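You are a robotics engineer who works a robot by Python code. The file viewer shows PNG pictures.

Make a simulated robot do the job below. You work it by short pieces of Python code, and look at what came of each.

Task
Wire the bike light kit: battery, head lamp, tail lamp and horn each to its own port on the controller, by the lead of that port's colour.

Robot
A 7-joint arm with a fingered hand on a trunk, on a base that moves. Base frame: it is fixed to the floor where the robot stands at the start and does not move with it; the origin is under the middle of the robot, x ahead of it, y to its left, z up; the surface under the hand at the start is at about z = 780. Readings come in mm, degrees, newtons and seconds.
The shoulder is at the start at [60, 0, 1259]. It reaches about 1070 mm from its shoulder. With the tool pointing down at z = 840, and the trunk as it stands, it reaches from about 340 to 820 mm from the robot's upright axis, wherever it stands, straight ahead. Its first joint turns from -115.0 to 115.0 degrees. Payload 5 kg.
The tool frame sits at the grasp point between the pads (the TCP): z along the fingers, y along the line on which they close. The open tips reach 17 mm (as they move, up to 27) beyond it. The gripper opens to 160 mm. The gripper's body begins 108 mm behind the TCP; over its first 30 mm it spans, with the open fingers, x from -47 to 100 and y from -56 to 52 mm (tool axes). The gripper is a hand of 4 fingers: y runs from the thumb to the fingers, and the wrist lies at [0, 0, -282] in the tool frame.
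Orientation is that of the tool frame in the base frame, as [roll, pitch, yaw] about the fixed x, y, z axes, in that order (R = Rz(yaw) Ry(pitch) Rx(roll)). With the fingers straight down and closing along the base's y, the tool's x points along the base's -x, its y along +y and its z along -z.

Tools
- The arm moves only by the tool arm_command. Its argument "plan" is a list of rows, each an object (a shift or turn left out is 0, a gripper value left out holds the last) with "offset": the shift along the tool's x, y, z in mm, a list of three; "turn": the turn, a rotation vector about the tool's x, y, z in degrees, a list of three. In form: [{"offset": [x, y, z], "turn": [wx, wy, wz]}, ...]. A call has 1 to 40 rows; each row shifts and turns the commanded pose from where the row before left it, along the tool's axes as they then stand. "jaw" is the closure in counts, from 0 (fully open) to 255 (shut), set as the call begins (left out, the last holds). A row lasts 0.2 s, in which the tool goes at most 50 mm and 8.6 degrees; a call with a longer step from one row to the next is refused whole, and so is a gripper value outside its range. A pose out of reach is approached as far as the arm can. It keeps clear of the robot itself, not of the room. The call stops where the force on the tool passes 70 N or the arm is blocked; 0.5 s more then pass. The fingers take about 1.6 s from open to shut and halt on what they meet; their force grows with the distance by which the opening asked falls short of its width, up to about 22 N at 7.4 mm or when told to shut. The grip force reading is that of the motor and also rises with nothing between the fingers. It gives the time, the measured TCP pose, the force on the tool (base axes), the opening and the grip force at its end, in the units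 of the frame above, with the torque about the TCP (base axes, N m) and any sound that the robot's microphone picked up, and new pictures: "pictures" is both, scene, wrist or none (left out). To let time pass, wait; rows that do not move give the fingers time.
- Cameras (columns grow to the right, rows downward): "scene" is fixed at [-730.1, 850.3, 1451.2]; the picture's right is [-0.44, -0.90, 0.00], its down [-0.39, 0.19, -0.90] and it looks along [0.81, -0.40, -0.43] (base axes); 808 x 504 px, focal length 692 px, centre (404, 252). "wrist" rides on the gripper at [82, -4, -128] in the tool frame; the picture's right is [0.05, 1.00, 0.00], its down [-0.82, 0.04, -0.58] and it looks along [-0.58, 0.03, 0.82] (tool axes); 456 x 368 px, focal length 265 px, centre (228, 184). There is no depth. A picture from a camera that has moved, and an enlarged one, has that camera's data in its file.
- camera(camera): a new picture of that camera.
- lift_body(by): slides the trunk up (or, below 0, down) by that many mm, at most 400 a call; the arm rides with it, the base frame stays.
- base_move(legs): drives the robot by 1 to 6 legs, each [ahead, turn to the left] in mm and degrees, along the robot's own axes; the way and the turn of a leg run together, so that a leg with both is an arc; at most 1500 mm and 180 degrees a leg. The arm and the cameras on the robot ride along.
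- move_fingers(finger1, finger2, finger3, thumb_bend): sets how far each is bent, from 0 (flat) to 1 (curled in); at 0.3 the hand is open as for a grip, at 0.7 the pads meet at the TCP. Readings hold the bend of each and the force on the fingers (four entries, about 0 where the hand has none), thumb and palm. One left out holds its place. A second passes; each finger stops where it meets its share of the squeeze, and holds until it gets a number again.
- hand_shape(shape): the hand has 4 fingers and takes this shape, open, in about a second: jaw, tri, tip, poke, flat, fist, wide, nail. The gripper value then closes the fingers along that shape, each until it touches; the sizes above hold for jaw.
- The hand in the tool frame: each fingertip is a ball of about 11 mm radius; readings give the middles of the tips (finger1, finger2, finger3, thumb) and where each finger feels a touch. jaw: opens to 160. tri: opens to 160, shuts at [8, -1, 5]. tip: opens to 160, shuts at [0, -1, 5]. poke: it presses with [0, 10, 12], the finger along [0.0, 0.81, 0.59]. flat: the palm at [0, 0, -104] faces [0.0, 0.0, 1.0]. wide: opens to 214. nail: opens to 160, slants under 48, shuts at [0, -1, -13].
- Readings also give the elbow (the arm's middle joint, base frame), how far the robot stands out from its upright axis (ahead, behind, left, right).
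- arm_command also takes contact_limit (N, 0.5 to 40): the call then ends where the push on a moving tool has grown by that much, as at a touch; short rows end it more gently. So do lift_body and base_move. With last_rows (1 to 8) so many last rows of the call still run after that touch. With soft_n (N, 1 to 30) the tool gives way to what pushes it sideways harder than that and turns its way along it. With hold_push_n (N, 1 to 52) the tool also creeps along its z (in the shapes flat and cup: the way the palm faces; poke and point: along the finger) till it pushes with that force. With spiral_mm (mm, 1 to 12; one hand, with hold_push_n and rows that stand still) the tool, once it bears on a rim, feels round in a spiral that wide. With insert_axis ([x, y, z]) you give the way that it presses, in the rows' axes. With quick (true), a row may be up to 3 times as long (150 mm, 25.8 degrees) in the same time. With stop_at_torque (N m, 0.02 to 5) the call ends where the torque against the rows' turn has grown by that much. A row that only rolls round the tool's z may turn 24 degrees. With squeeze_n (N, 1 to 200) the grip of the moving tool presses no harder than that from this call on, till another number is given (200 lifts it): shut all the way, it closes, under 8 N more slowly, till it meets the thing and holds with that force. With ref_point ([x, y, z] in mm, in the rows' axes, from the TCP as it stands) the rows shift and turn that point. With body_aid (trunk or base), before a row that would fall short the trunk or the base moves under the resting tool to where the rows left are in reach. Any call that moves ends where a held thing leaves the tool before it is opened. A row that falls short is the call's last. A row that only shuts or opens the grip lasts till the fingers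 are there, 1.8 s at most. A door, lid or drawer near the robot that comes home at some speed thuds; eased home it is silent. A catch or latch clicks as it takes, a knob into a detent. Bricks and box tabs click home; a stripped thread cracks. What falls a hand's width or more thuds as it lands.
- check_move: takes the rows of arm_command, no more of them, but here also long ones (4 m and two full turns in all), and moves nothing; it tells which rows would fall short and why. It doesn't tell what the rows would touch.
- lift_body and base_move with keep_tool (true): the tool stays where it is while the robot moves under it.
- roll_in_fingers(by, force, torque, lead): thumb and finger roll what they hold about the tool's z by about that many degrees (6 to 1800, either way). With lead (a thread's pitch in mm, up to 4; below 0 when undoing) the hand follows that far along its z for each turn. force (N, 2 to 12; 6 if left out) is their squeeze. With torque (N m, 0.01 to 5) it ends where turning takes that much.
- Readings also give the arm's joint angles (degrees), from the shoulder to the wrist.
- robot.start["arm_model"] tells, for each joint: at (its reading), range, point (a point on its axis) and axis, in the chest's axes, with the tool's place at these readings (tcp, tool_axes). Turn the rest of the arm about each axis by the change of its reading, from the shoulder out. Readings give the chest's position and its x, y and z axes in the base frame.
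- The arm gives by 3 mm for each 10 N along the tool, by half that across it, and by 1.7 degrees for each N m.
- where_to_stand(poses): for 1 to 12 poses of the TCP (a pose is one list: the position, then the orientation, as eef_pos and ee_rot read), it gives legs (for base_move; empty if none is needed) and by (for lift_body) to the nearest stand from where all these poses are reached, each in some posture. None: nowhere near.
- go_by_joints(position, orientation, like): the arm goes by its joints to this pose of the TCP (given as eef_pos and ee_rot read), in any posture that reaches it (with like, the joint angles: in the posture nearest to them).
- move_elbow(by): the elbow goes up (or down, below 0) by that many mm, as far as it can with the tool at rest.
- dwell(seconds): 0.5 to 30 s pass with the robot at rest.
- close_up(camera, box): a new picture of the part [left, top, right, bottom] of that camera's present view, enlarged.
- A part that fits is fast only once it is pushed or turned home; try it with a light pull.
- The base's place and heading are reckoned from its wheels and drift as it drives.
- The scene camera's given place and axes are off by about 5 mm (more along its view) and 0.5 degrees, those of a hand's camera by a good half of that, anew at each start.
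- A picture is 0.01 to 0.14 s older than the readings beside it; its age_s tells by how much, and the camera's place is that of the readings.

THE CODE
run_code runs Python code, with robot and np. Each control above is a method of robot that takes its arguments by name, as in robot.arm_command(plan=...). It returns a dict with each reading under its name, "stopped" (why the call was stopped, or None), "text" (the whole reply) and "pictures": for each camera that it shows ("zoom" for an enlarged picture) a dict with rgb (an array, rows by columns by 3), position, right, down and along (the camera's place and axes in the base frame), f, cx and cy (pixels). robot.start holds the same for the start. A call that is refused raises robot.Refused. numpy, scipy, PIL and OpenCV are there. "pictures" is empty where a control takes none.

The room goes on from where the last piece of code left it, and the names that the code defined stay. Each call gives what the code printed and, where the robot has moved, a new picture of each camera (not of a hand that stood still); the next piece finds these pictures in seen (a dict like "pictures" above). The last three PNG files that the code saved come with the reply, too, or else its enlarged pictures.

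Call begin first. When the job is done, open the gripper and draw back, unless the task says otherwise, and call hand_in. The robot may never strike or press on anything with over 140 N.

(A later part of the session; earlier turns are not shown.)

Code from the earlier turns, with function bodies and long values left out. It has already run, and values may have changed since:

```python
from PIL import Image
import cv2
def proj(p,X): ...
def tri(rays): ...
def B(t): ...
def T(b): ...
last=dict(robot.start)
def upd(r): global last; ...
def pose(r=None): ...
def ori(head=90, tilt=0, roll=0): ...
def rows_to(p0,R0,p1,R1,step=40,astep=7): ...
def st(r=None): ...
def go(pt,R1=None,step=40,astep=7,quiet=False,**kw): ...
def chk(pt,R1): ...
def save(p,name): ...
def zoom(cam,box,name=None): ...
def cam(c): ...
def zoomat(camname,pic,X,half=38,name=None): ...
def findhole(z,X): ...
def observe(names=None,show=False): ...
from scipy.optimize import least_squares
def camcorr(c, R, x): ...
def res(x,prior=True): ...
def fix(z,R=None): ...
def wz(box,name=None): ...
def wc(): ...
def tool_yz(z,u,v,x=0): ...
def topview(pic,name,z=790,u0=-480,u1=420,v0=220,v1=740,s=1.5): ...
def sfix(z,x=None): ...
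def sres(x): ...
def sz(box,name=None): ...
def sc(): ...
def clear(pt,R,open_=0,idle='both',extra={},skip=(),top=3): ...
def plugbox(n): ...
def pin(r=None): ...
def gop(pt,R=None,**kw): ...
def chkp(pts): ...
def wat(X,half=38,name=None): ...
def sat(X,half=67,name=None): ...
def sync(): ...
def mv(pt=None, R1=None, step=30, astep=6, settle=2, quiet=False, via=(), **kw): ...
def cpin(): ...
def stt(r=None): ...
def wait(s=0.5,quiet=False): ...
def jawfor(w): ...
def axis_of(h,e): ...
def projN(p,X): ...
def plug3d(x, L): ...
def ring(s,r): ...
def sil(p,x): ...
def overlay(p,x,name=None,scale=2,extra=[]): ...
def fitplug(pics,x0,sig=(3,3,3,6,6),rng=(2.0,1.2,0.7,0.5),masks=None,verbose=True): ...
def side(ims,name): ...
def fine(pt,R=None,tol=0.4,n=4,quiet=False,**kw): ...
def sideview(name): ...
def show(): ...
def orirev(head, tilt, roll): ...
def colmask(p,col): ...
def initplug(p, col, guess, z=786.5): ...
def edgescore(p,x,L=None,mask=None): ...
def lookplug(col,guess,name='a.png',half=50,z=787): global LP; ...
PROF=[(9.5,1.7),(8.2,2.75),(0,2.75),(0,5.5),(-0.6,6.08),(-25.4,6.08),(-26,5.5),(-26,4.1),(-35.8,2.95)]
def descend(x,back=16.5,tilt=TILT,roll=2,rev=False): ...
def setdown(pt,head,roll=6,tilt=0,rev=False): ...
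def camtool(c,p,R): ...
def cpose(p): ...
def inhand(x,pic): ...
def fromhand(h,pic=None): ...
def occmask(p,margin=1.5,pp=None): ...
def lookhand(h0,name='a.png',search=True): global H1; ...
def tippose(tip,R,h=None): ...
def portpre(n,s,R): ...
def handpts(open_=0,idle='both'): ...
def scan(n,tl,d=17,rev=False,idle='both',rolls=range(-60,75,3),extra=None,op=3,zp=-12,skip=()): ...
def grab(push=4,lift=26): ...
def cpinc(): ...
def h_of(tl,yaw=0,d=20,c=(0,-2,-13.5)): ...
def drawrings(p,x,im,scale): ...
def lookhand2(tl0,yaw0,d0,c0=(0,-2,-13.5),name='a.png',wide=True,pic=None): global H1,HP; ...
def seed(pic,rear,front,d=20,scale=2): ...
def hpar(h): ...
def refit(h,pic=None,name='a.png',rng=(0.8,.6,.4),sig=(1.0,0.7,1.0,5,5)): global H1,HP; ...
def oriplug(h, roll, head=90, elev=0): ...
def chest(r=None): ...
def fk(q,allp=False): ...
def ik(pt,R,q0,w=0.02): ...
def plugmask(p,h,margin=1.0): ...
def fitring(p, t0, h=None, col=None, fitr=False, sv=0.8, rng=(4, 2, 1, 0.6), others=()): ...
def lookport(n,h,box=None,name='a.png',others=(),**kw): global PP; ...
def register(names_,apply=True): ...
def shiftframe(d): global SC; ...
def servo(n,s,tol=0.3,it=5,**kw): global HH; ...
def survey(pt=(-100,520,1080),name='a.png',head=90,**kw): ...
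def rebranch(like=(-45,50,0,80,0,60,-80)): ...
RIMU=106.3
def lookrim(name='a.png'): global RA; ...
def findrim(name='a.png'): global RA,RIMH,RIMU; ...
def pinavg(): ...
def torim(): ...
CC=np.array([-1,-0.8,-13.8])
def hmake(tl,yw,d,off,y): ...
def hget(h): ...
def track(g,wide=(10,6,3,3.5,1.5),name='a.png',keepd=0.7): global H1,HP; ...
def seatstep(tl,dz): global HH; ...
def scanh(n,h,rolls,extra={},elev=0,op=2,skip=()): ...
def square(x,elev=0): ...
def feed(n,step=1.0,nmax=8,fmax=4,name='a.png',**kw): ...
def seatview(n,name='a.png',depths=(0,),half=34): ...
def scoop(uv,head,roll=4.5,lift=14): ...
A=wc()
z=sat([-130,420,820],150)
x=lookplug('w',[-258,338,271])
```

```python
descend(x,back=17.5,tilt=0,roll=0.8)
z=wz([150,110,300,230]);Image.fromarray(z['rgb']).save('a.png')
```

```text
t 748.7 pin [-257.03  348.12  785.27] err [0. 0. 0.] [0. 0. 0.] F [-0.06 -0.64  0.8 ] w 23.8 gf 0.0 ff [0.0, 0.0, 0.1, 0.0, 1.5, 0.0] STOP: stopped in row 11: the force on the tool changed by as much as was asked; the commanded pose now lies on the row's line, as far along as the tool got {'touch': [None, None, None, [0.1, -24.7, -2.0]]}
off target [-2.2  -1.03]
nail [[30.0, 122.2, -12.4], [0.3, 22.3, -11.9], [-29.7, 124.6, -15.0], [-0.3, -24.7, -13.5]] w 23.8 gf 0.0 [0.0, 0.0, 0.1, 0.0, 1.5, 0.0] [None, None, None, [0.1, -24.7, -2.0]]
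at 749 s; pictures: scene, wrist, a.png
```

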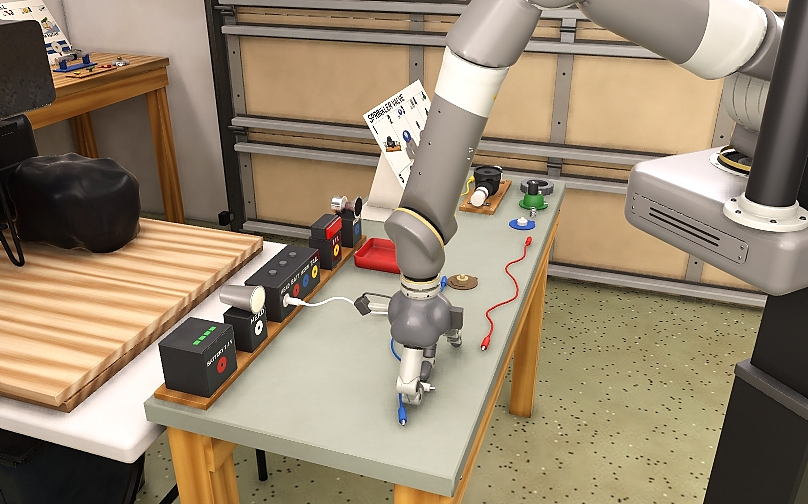

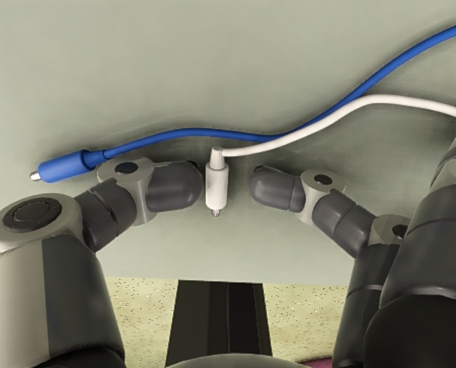

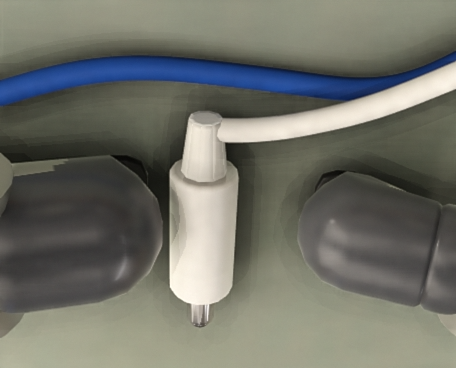

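```python
grab(lift=45)
COL='w'
HH=lookhand((np.array([-18,-1,-7.]),np.array([-1,0,0.])))
print(hget(HH))
```

```text
nail [[30.0, 122.2, -12.4], [0.3, 22.3, -11.9], [-29.7, 124.6, -15.0], [-0.3, -24.7, -13.5]] w 23.9 gf 0.0 [0.1, 0.4, 0.0, 0.0, 5.1, 0.0] [None, [4.9, 16.5, -2.3], None, [0.3, -24.2, -2.2]]
nail [[30.4, 113.4, -6.7], [0.3, 11.7, -12.0], [-29.8, 112.9, -4.9], [0.5, -17.0, -13.6]] w 6.2 gf 5.4 [1.8, 3.5, 4.3, 0.0, 4.8, 0.0] [[29.6, 114.4, 2.7], [-0.5, 3.6, -9.4], [-30.9, 112.9, 3.0], [-0.1, -10.2, -8.7]]
nail [[29.8, 110.7, -1.8], [0.3, 11.7, -12.0], [-30.3, 104.8, -0.3], [-0.3, -18.2, -13.9]] w 6.2 gf 5.3 [0.0, 3.3, 0.0, 0.1, 3.5, 0.0] [None, [0.3, 3.3, -10.4], None, [-0.3, -8.1, -9.5]]
in hand [-21.19  -0.54  -7.2 ] tip [-30.68  -0.28  -7.6 ] tilt -2.4 yaw 1.6
[-2.41  1.57 19.9  -7.44 -1.09]
at 756 s; pictures: scene, wrist, a.png
```

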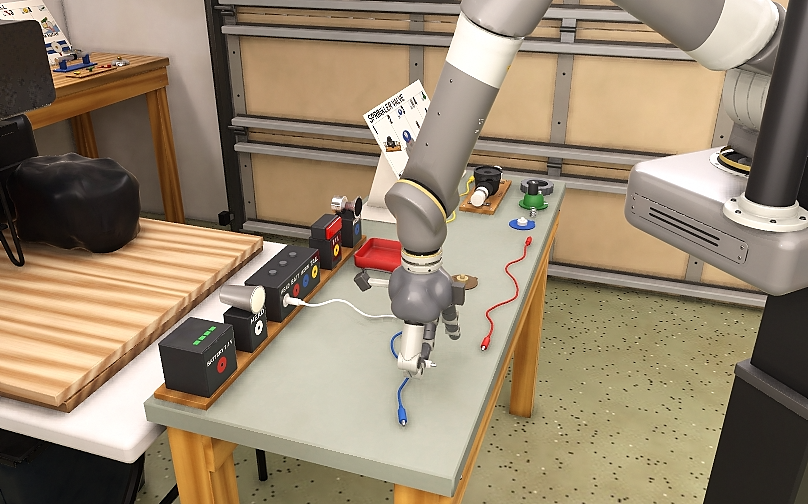

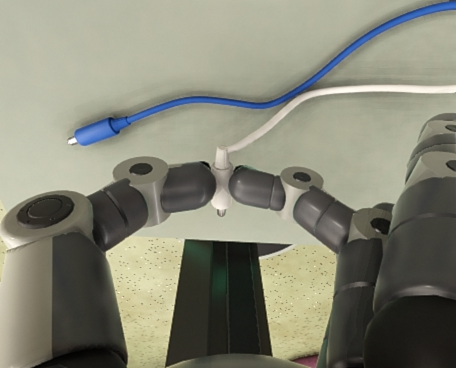

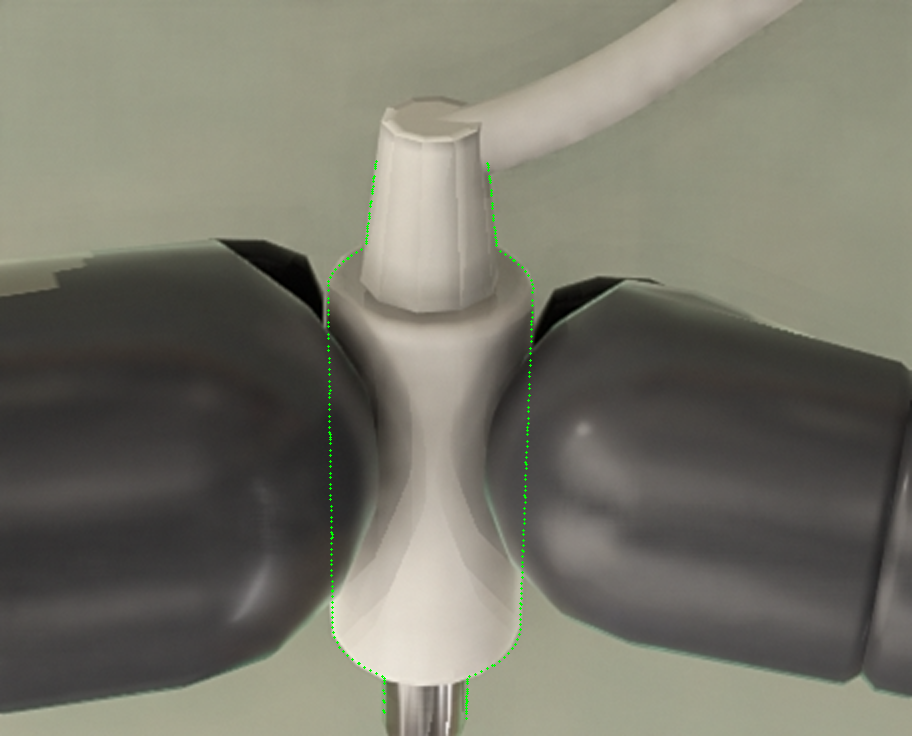

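```python
r=chkp([([-230,350,900],ori(272,0,0)),([-60,370,910],ori(285,0,0)),([10,430,900],ori(0,0,0)),([70,520,880],ori(70,0,0)),([RIMU,560,845],ori(90.5,2,0))])
mv([-60,370,910],ori(285,0,0),via=[([-235,350,900],None)],step=12,astep=4)
z=sat([-90,440,850],170);Image.fromarray(z['rgb']).save('a.png')
if last['grip_width']>4:
    mv([10,430,900],ori(0,0,0),step=12,astep=5)
    z=sat([-40,470,850],170);Image.fromarray(z['rgb']).save('b.png')
```

```text
10 every row is in reach

t 761.2 pin [-60.84 370.8  908.49] err [-0.81  0.82 -1.5 ] [ 0.17 -0.26  0.06] F [ 0.07  0.07 -0.4 ] w 6.1 gf 5.1 ff [0.0, 3.3, 0.0, 0.2, 3.5, 0.0]  {'touch': [None, [-0.2, 3.2, -9.5], None, [-0.2, -8.0, -10.3]]}
t 764.7 pin [  8.55 430.91 897.21] err [-1.47  0.88 -2.8 ] [-0.2   0.2   0.16] F [ 0.28  0.   -1.  ] w 6.1 gf 4.7 ff [0.0, 3.3, 0.0, 0.0, 3.6, 0.0]  {'touch': [None, [-0.3, 3.5, -9.8], None, [-0.5, -8.6, -10.0]]}
at 765 s; pictures: scene, wrist, a.png, b.png
```

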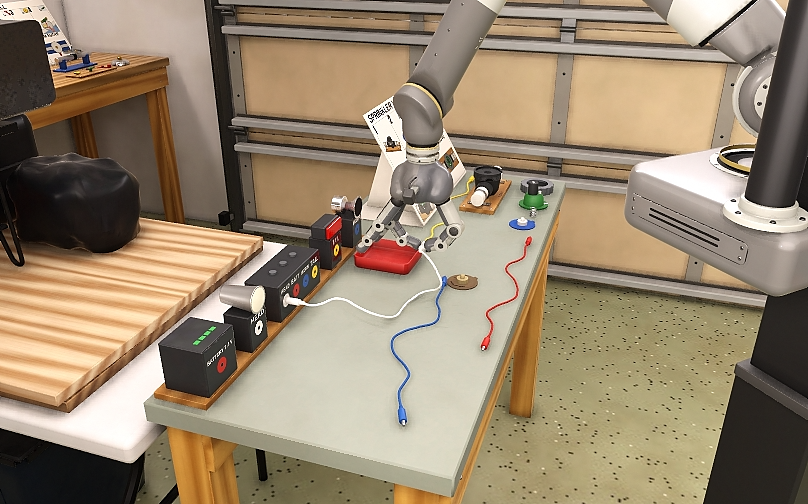

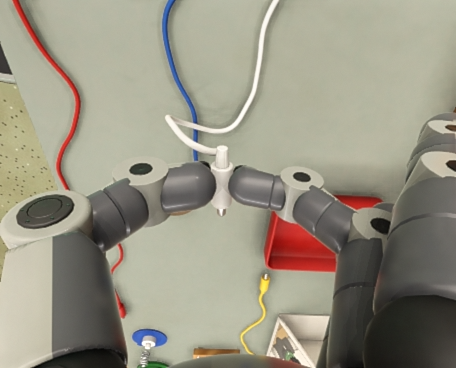

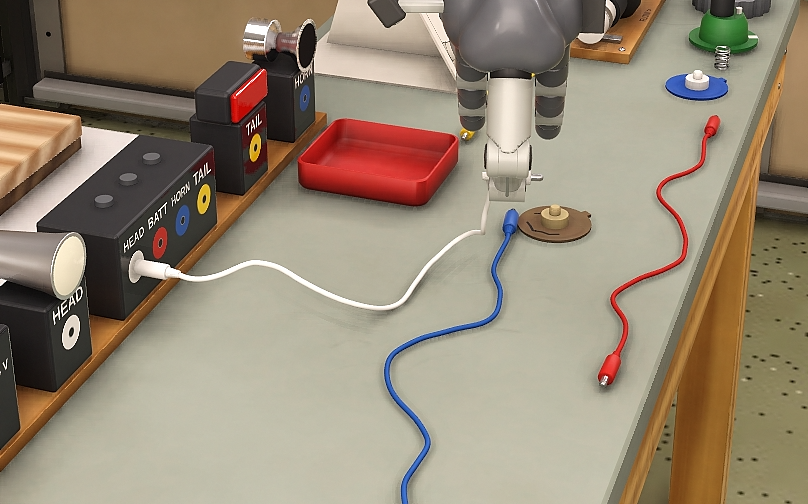

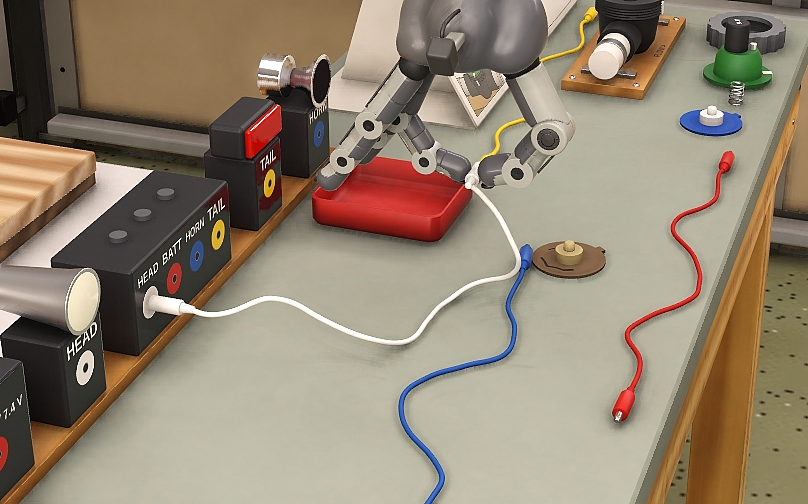

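```python
mv([RIMU,560,845],ori(90.5,2,0),via=[([70,520,880],ori(70,0,0))],step=12,astep=5)
HH=lookhand(HH,name='b.png');print(hget(HH))
print(findrim())
z=sat([40,520,820],150);Image.fromarray(z['rgb']).save('a.png')
```

```text
t 769.4 pin [100.3  564.57 843.19] err [ 0.13  4.58 -1.8 ] [ 0.1   0.1  -0.04] F [ 0.43 -0.42 -0.1 ] w 6.0 gf 4.7 ff [0.0, 3.2, 0.1, 0.1, 3.3, 0.0]  {'touch': [None, [0.2, 3.4, -9.4], None, [-0.6, -7.6, -10.0]]}
in hand [-21.16  -0.77  -6.97] tip [-30.63  -0.58  -7.7 ] tilt -4.4 yaw 1.1
[-4.41  1.09 19.57 -8.36 -1.14]
rim u 100.4 head 89.4 n 27 plug u 100.5
-0.10845097085126554
at 769 s; pictures: scene, wrist, b.png, a.png
```

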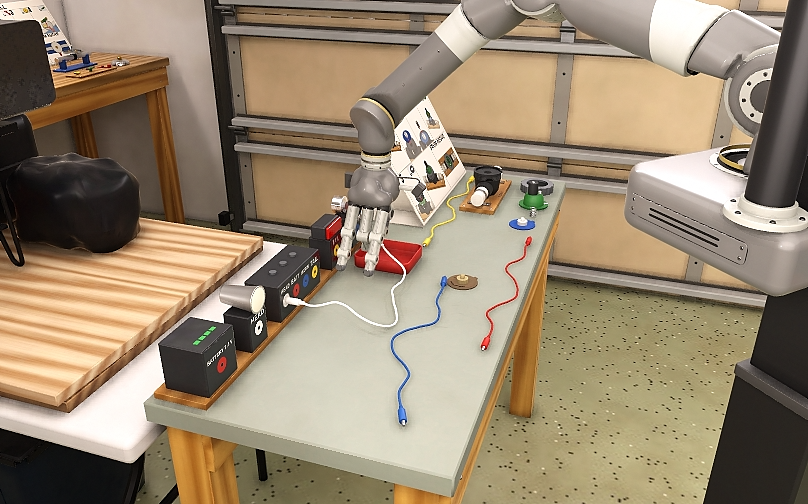

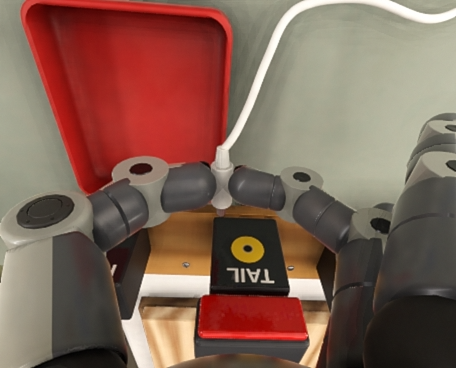

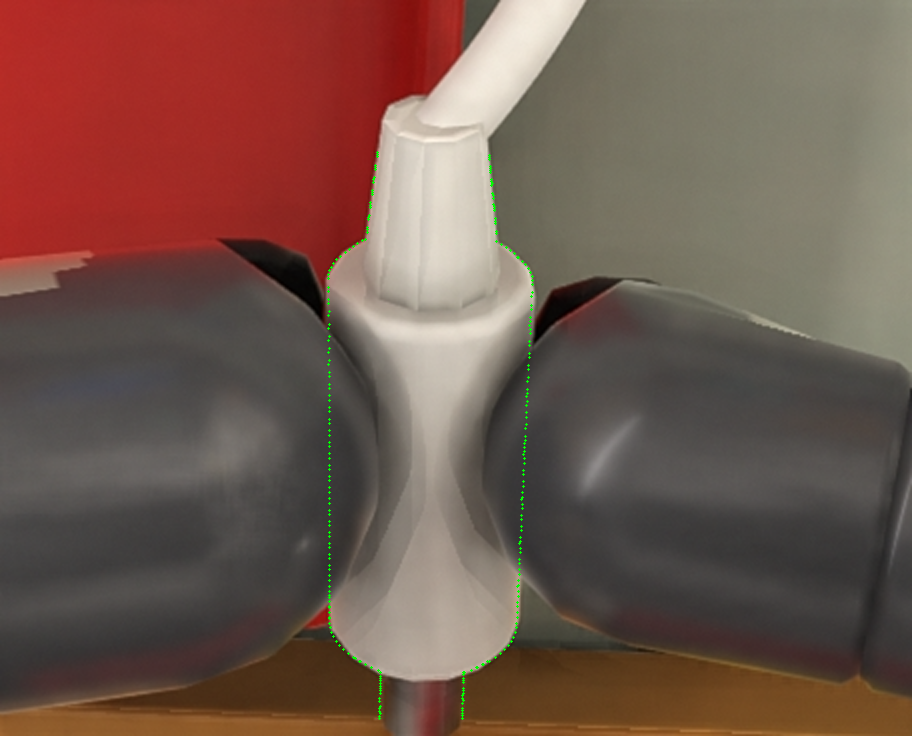

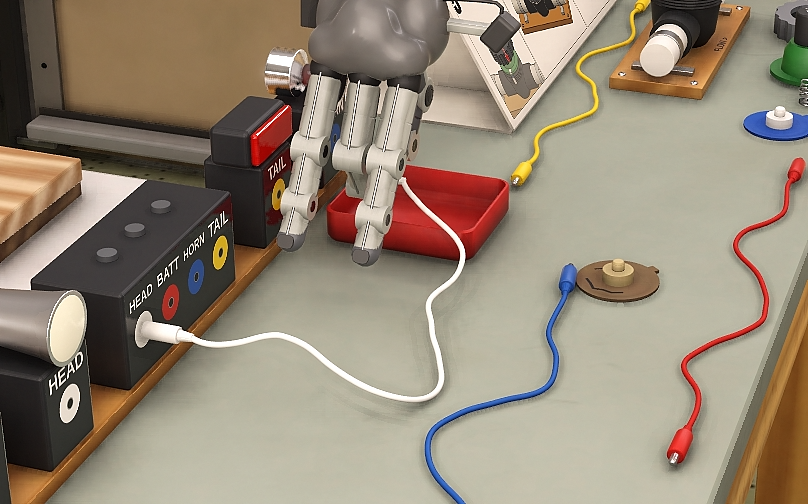

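```python
torim()
COL='w';PIN=np.array([-0.5,-1.5,-13.5])
mv(squeeze_n=2,quiet=True)
mv(cpin()+[0,0,-3],ori(RIMH,12,2.5),step=0.7,astep=2,settle=3)
print(T(last['mean force']),pinavg())
HH=track([10,0,hget(HH)[2],-4.5,-1])
```

```text
rim u 100.4 head 89.5 n 27 plug u 100.5
rim u 99.3 head 89.3 n 22 plug u 97.6
t 774.3 pin [102.08 562.22 813.39] err [0. 0. 0.] [0. 0. 0.] F [ 0.57 -0.56  1.2 ] w 6.5 gf 4.8 ff [0.0, 4.1, 0.0, 0.1, 4.3, 0.1] STOP: stopped in row 15: the force on the tool changed by as much as was asked; the commanded pose now lies on the row's line, as far along as the tool got {'touch': [None, [-0.1, 3.5, -10.1], None, [0.0, -7.2, -10.0]]}
nail [[29.8, 110.7, -1.8], [0.0, 11.0, -12.5], [-30.3, 104.8, -0.3], [-0.3, -18.2, -13.9]] w 6.5 gf 4.8 [0.0, 4.1, 0.0, 0.1, 4.3, 0.1] [None, [-0.1, 3.5, -10.1], None, [0.0, -7.2, -10.0]]
rim u 99.6 head 89.2 n 16 plug u 101.0
[101.73 562.62 813.27]
t 777.3 pin [101.12 561.95 819.34] err [-0.96 -0.57  2.42] [-0.29  0.05 -0.46] F [ 0.08 -1.2   5.3 ] w 6.4 gf 1.6 ff [0.0, 3.8, 0.0, 0.0, 5.1, 0.0]  {'touch': [None, [0.3, 3.3, -10.4], None, [0.8, -7.9, -10.5]]}
[ 0.43 -0.1   5.46] [101.07 562.07 819.19]
   tilt 10.8 yaw 1.4 d 20.7 off -5.9 y -1.3 tip [-29.52  -0.54  -2.35]
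at 777 s; pictures: scene, wrist, a.png
```

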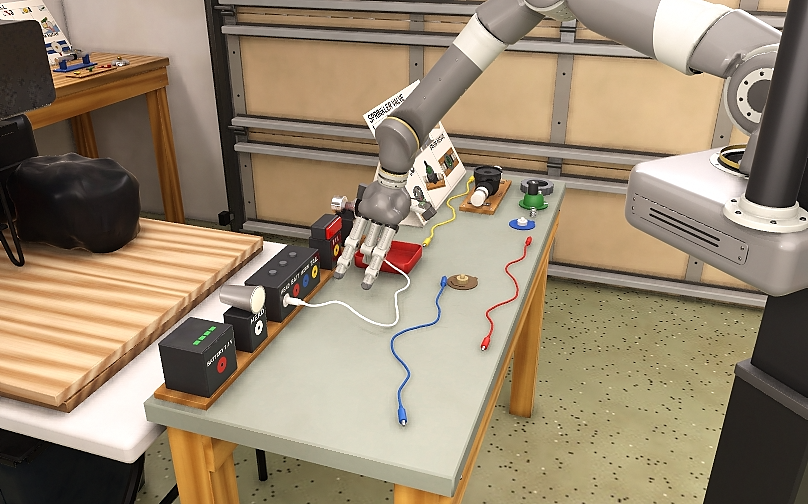

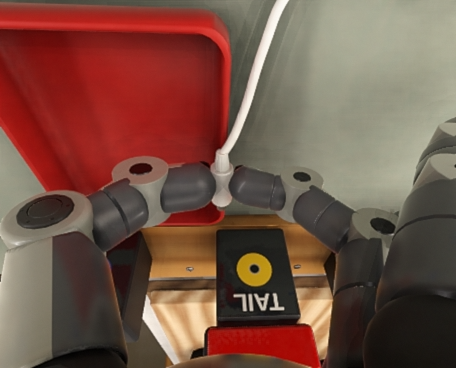

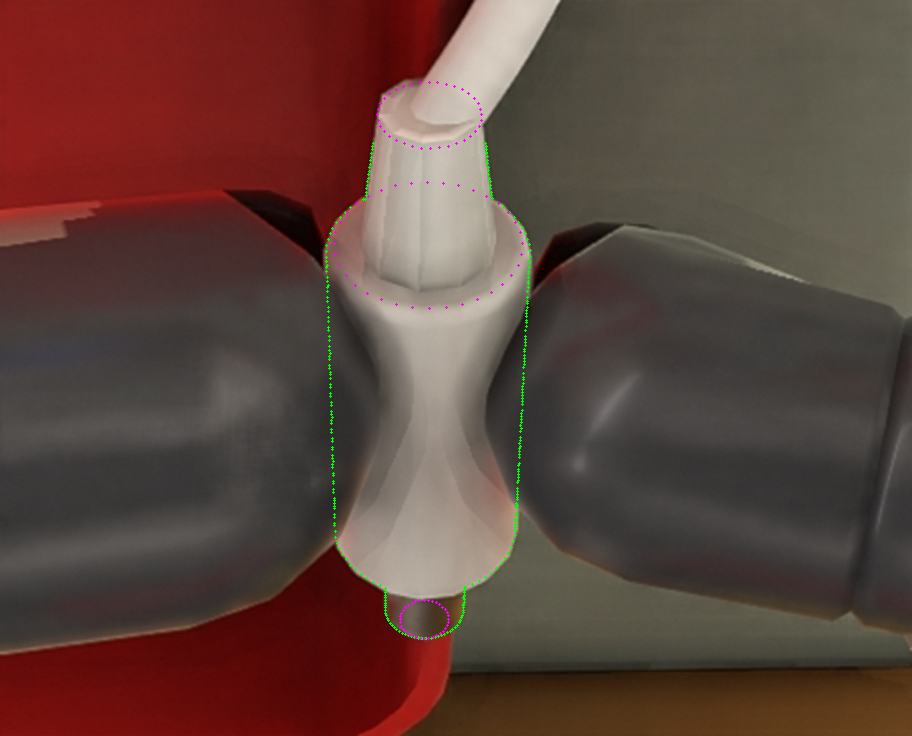

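```python
seatstep(22,-1.3)
Image.open('a.png').save('b.png')
if HP[3]<-2.5 and HP[2]<22.5: seatstep(31,-0.8)
```

```text
tl 22 F [0.65 0.88 5.11] w 6.4 pin [101.9  561.27 819.1 ] touch [None, [1.3, 3.9, -10.7], None, [2.0, -8.5, -10.4]]
   tilt 21.4 yaw 0.3 d 21.6 off -4.9 y -1.1 tip [-28.18  -0.89   2.1 ]
tl 31 F [1.09 0.19 6.54] w 7.0 pin [101.22 561.14 818.52] touch [None, [1.9, 4.0, -10.4], None, [2.2, -8.0, -12.3]]
   tilt 30.3 yaw 0.3 d 21.6 off -3.1 y -0.8 tip [-26.24  -0.66   4.57]
at 781 s; pictures: scene, wrist, b.png, a.png
```

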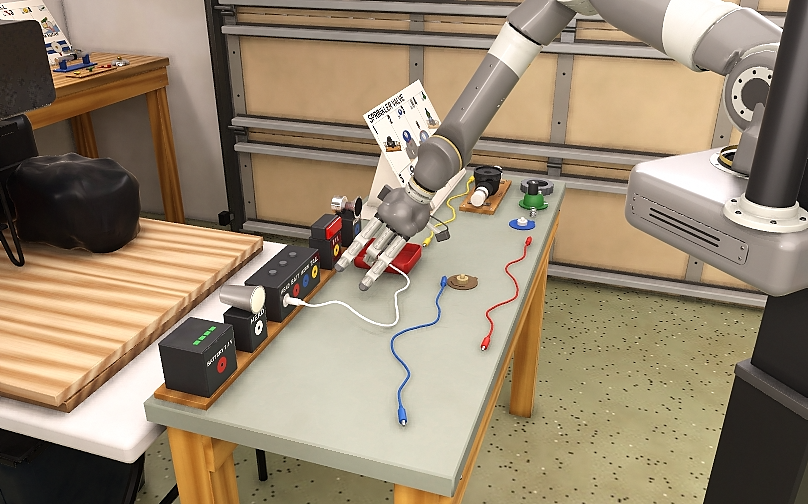

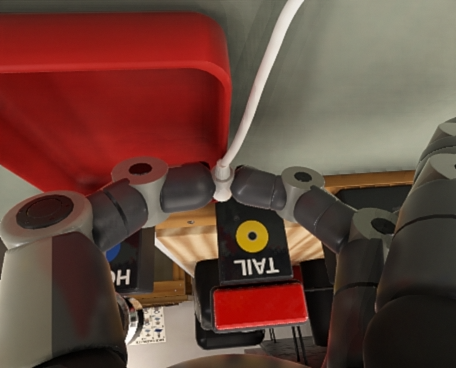

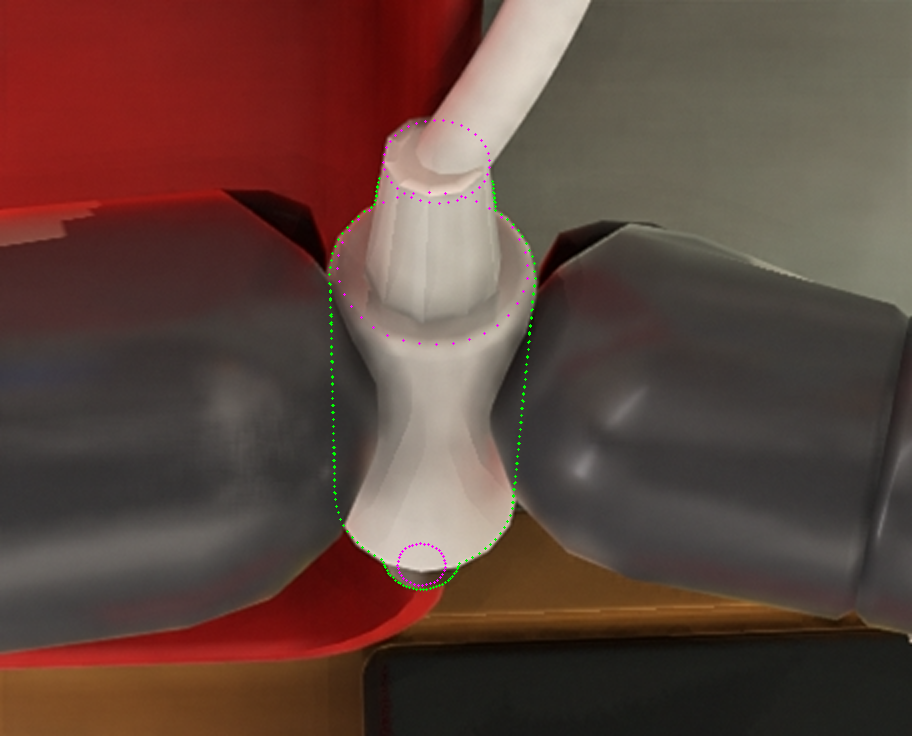

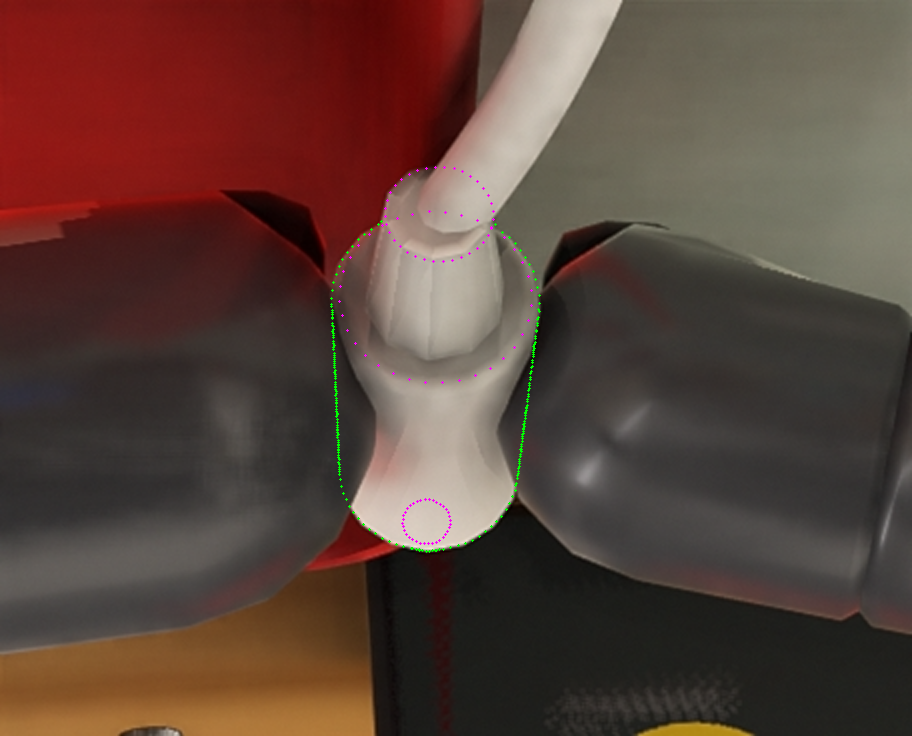

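```python
EX={'cwp':plugbox('cw')}
for tl in (30,36,42):
    print('tilt',tl);scanh('dw',hmake(tl,0,19,-1,-1),(24,30,36,42),extra=EX)
seatstep(39,-0.9)
```

```text
tilt 30
24 [(-18.2, 'bat', 'f3'), (1.9, 'cwp', 'th'), (7.2, 'lamp1', 'f3'), (7.8, 'hbox', 'th')]
30 [(-9.2, 'bat', 'f3'), (1.6, 'cwp', 'th'), (3.5, 'lamp1', 'f3'), (4.2, 'lamp2', 'f3')]
36 [(-0.8, 'bat', 'f3'), (-0.0, 'lamp2', 'f3'), (0.7, 'lamp1', 'f3'), (1.9, 'lamp3', 'f3')]
42 [(-2.9, 'lamp2', 'f3'), (-2.0, 'lamp3', 'f3'), (-0.8, 'lamp1', 'f3'), (0.1, 'lamp4', 'f3')]
tilt 36
24 [(-14.9, 'bat', 'f3'), (2.9, 'cwp', 'th'), (7.7, 'hbox', 'th'), (7.9, 'hbox', 'f2')]
30 [(-6.1, 'bat', 'f3'), (2.9, 'cwp', 'th'), (7.0, 'lamp1', 'f3'), (7.7, 'hbox', 'th')]
36 [(2.1, 'bat', 'f3'), (3.6, 'lamp2', 'f3'), (3.7, 'lamp1', 'f3'), (4.7, 'cwp', 'th')]
42 [(-0.2, 'lamp2', 'f3'), (1.3, 'lamp1', 'f3'), (1.3, 'lamp3', 'f3'), (4.3, 'lamp4', 'f3')]
tilt 42
24 [(-11.7, 'bat', 'f3'), (4.3, 'cwp', 'th'), (7.7, 'hbox', 'f2'), (7.7, 'hbox', 'th')]
30 [(-3.0, 'bat', 'f3'), (4.6, 'cwp', 'th'), (7.7, 'hbox', 'f2'), (7.7, 'hbox', 'th')]
36 [(5.0, 'bat', 'f3'), (6.1, 'lamp1', 'f3'), (7.2, 'lamp2', 'f3'), (7.4, 'cwp', 'th')]
42 [(2.9, 'lamp2', 'f3'), (3.1, 'lamp1', 'f3'), (5.2, 'lamp3', 'f3'), (5.8, 'board', 'th')]
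tl 39 F [-0.22 -0.31  6.15] w 7.0 pin [100.78 561.88 815.36] touch [None, [-0.4, 4.0, -11.4], None, [1.0, -7.7, -12.6]]
   tilt 37.2 yaw -0.0 d 24.3 off -1.5 y -0.2 tip [-27.01  -0.25   7.77]
at 783 s; pictures: scene, wrist, a.png
```

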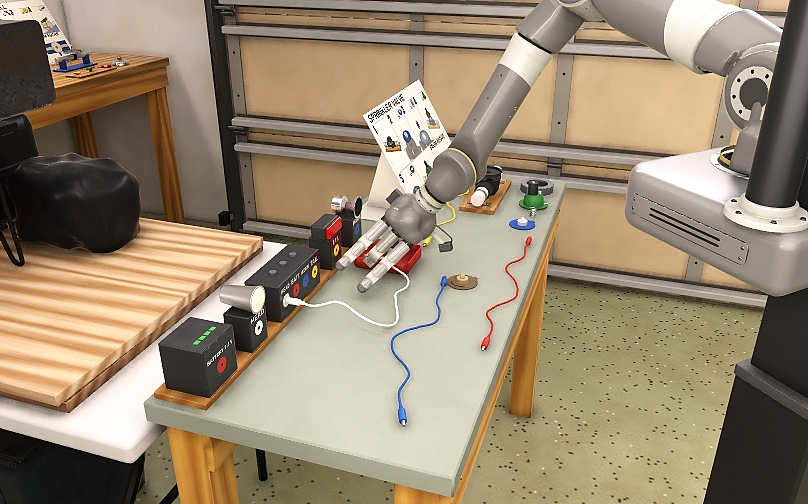

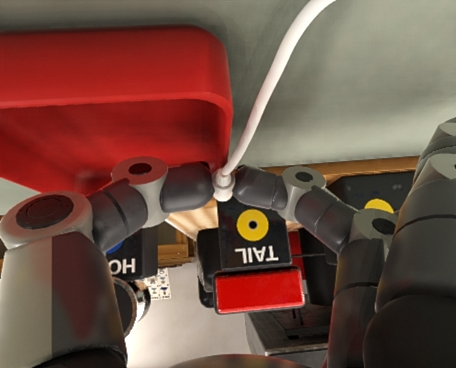

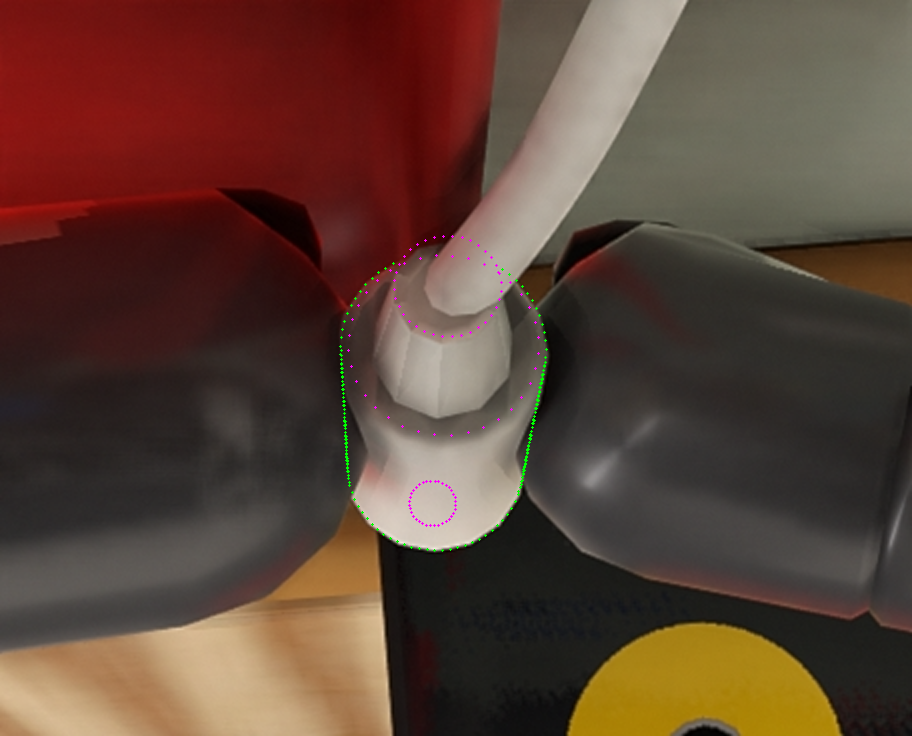

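```python
for d in (19,22):
    print('d',d);scanh('dw',hmake(37.2,0,d,-1.5,-0.5),(33,36,38,40),extra=EX)
r=wait(0.5);show()
HH=track(hget(HH),wide=(4,3,4,1.5,1),keepd=2)
```

```text
d 19
33 [(-1.2, 'bat', 'f3'), (3.0, 'cwp', 'th'), (5.2, 'lamp1', 'f3'), (6.2, 'lamp2', 'f3')]
36 [(2.8, 'bat', 'f3'), (3.7, 'lamp1', 'f3'), (3.8, 'lamp2', 'f3'), (4.5, 'cwp', 'th')]
38 [(2.6, 'lamp1', 'f3'), (2.6, 'lamp2', 'f3'), (4.8, 'cwp', 'th'), (5.0, 'lamp3', 'f3')]
40 [(1.4, 'lamp2', 'f3'), (1.9, 'lamp1', 'f3'), (3.2, 'lamp3', 'f3'), (5.2, 'lamp0', 'f3')]
d 22
33 [(-1.2, 'bat', 'f3'), (3.3, 'cwp', 'th'), (7.4, 'lamp1', 'f3'), (8.4, 'lamp2', 'f3')]
36 [(2.8, 'bat', 'f3'), (4.8, 'cwp', 'th'), (5.4, 'lamp1', 'f3'), (6.2, 'lamp2', 'f3')]
38 [(4.5, 'lamp1', 'f3'), (5.0, 'lamp2', 'f3'), (5.4, 'bat', 'f3'), (5.9, 'cwp', 'th')]
40 [(3.4, 'lamp2', 'f3'), (3.7, 'lamp1', 'f3'), (5.6, 'lamp3', 'f3'), (6.3, 'lamp0', 'f3')]
t 783.1 pin [101.65 562.35 814.98] err [-0.39 -0.15  1.03] [-0.18 -0.2  -0.04] F [ 0.08 -0.78  5.5 ] w 7.0 gf 1.9 ff [0.1, 5.0, 0.0, 0.0, 4.5, 0.0]  {'touch': [None, [0.5, 4.8, -12.5], None, [0.9, -6.2, -13.5]]}
nail [[29.9, 114.5, -5.7], [0.7, 13.0, -11.4], [-29.9, 114.0, -6.4], [-0.3, -18.2, -13.9]] w 7.0 gf 1.9 [0.1, 5.0, 0.0, 0.0, 4.5, 0.0] [None, [0.5, 4.8, -12.5], None, [0.9, -6.2, -13.5]]
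   tilt 35.0 yaw 1.0 d 30.3 off -4.1 y -0.6 tip [-31.23   0.13  12.37]
at 783 s; pictures: scene, wrist, a.png
```

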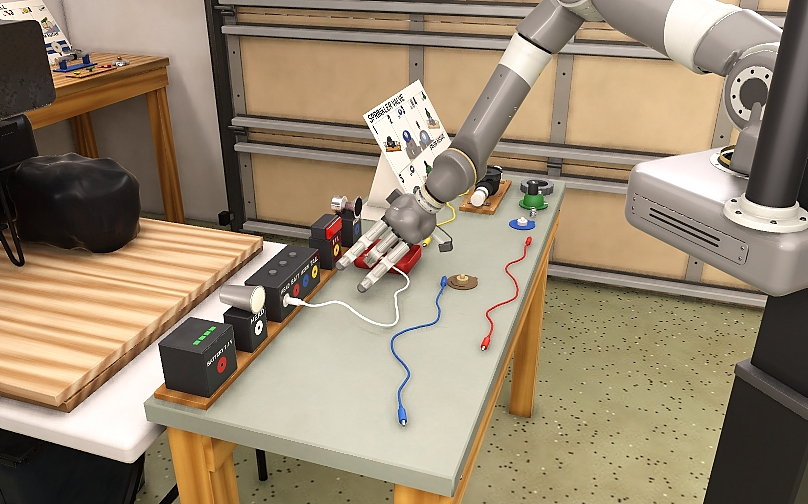

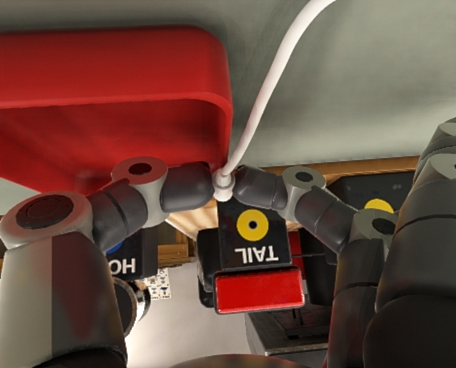

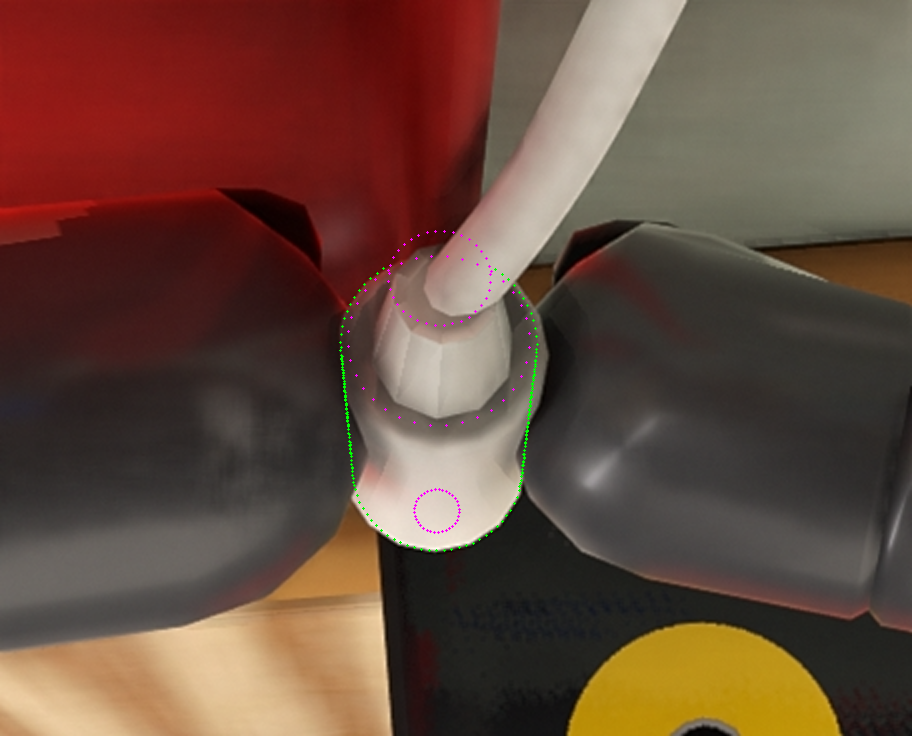

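```python
def liftoff():
    mv(cpin()+[0,0,4],step=2,squeeze_n=5,quiet=True);show()
    mv(cpin()+[0,0,16],step=4,quiet=True);show()
    mv(squeeze_n=10,settle=4,quiet=True);show()
    mv(squeeze_n=200,settle=5,quiet=True);show()
liftoff()
HH=track([38,0,21,-1,-0.5],wide=(5,4,0.3,1.5,1),keepd=0.3)
print(CC)
```

```text
nail [[29.9, 105.9, -0.6], [0.3, 11.5, -12.3], [-29.4, 108.6, -2.7], [-0.3, -18.2, -13.9]] w 6.4 gf 5.0 [0.0, 5.0, 0.1, 0.0, 5.3, 0.0] [None, [0.4, 3.3, -11.1], None, [1.0, -8.4, -12.9]]
nail [[30.4, 101.6, 1.2], [0.3, 11.5, -12.3], [-30.1, 99.8, 1.9], [-0.3, -18.2, -13.9]] w 6.4 gf 5.1 [0.0, 5.0, 0.0, 0.0, 5.3, 0.0] [None, [0.9, 3.8, -10.8], None, [0.7, -8.6, -13.2]]
nail [[29.9, 95.2, 4.6], [0.3, 10.6, -11.9], [-30.0, 95.6, 4.1], [-0.3, -18.2, -13.9]] w 6.2 gf 9.9 [0.1, 9.1, 0.0, 0.0, 9.5, 0.1] [None, [0.7, 4.3, -10.9], None, [1.0, -7.7, -13.4]]
nail [[29.9, 95.2, 4.6], [0.3, 10.6, -11.9], [-29.4, 94.7, 4.0], [-0.1, -16.5, -13.8]] w 4.8 gf 22.3 [0.0, 19.4, 0.1, 0.0, 19.8, 0.0] [None, [1.0, 4.2, -11.0], None, [1.1, -8.1, -13.7]]
   tilt 37.0 yaw -1.9 d 21.1 off -1.4 y -0.6 tip [-24.65  -1.64   5.72]
[ -1.   -0.8 -13.8]
at 788 s; pictures: scene, wrist, a.png
```

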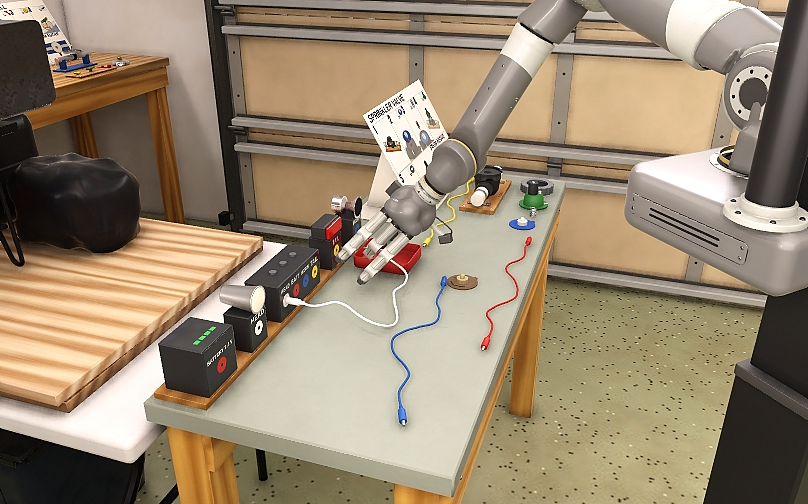

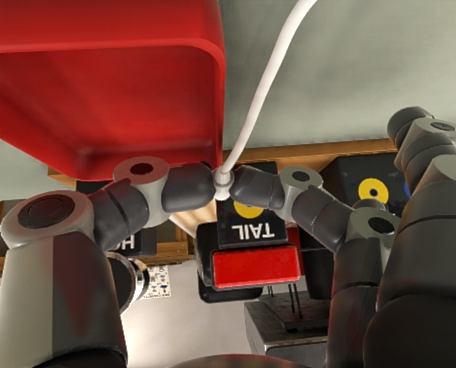

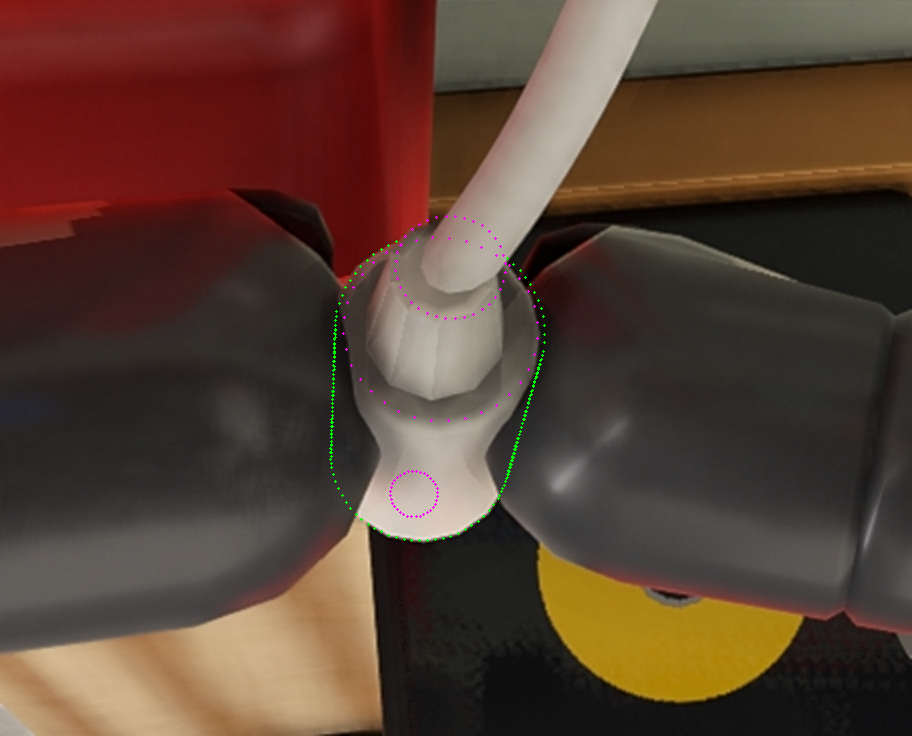

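```python
Z1=wz([205,163,243,205])
im=cv2.resize(Z1['rgb'],None,fx=2,fy=2,interpolation=cv2.INTER_CUBIC)
im=(255*(im/255.)**0.7).astype(np.uint8);Image.fromarray(im).save('a.png');print(im.shape)
```

```text
(736, 912, 3)
at 788 s; pictures: a.png
```

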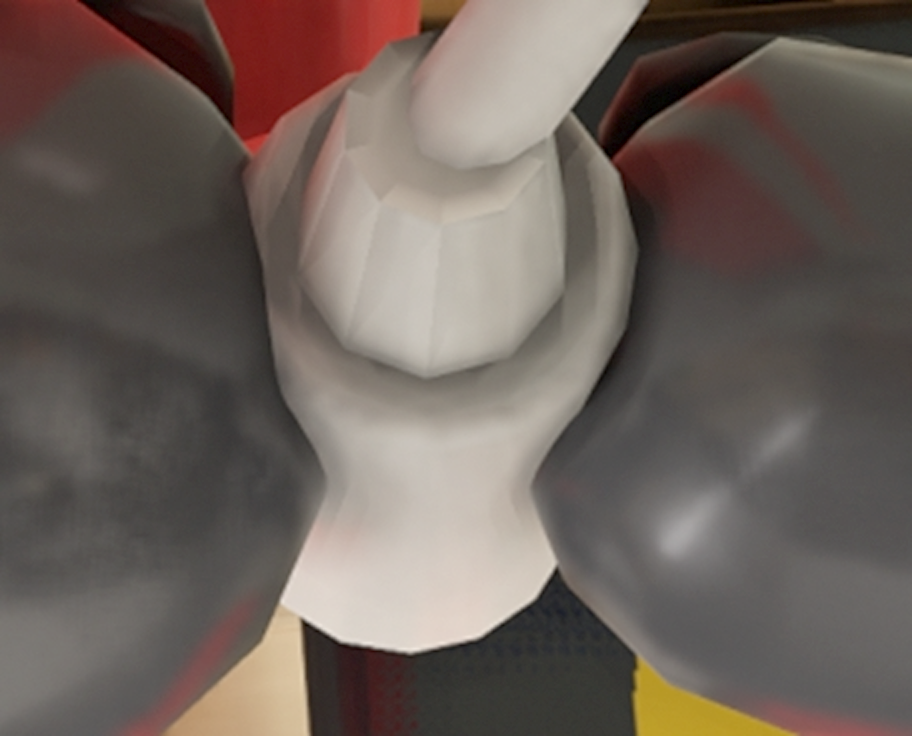

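```python
print(PROF)
def ringfit(Zp,pts,g,sd=0.7,name='a.png',scale=2):
    g=np.array(g,float)
    def res(gg):
        x=fromhand(hmake(*gg),Zp);o=[];scl=Zp['f']/np.linalg.norm(B(x[:3])-Zp['position'])*scale
        for (s_,r_),q in pts.items():
            c=projN(Zp,plug3d(x,ring(s_,r_)))*scale;cm=c.mean(0)
            an=np.arctan2(*(c-cm).T[::-1]);rr=np.linalg.norm(c-cm,axis=1);q=np.array(q,float)
            o.append((np.linalg.norm(q-cm,axis=1)-np.interp(np.arctan2(*(q-cm).T[::-1]),an,rr,period=2*np.pi))/scl)
        return np.concatenate(o)
    s=least_squares(lambda gg:np.append(res(gg)/0.08,(gg[2]-g[2])/sd),g);gg=s.x
    h=hmake(*gg);print('tilt %.1f yaw %.1f d %.1f off %.1f y %.1f'%tuple(gg),'tip',h[0]+9.5*h[1],'res',res(gg).round(2))
    im=cv2.resize(Zp['rgb'],None,fx=scale,fy=scale,interpolation=cv2.INTER_CUBIC);im=(255*(im/255.)**0.7).astype(np.uint8)
    x=fromhand(h,Zp)
    for (s_,r_) in list(pts)+[(9.5,2.75)]:
        for a in projN(Zp,plug3d(x,ring(s_,r_)))*scale:cv2.circle(im,(int(a[0]),int(a[1])),1,(0,255,0),-1)
    if name:Image.fromarray(im).save(name)
    return h
pts={(-35.8,2.95):[(345,150),(382,203),(440,222),(508,207),(545,158),(350,90),(392,43),(435,33)],
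     (-26,4.1):[(300,272),(345,346),(427,376),(510,357),(563,290)],
     (-25,6.1):[(246,172),(280,120),(345,77),(572,117),(620,175),(637,250),(628,325)],
     (-0.6,6.1):[(280,603),(330,641),(410,653),(482,637),(540,598),(557,568)]}
h1=ringfit(Z1,pts,hget(HH),sd=5,name=None)
h2=ringfit(Z1,pts,hget(HH),sd=0.5)
```

```text
[(9.5, 1.7), (8.2, 2.75), (0, 2.75), (0, 5.5), (-0.6, 6.08), (-25.4, 6.08), (-26, 5.5), (-26, 4.1), (-36.5, 2.9)]
tilt 37.3 yaw -1.2 d 21.2 off -1.2 y -0.9 tip [-24.7   -1.5    5.81] res [-0.01 -0.03 -0.14 -0.1  -0.17 -0.08 -0.1  -0.23 -0.04  0.07  0.04  0.07 -0.05  0.01  0.11  0.09 -0.01  0.1   0.    0.1  -0.02  0.09 -0.06 -0.03
  0.08 -0.05]
tilt 37.3 yaw -1.2 d 21.2 off -1.2 y -0.9 tip [-24.68  -1.5    5.78] res [-0.02 -0.03 -0.14 -0.1  -0.17 -0.08 -0.1  -0.24 -0.05  0.06  0.04  0.07 -0.05  0.01  0.11  0.09 -0.01  0.09  0.    0.1  -0.02  0.09 -0.06 -0.03
  0.08 -0.05]
at 788 s; pictures: a.png
```

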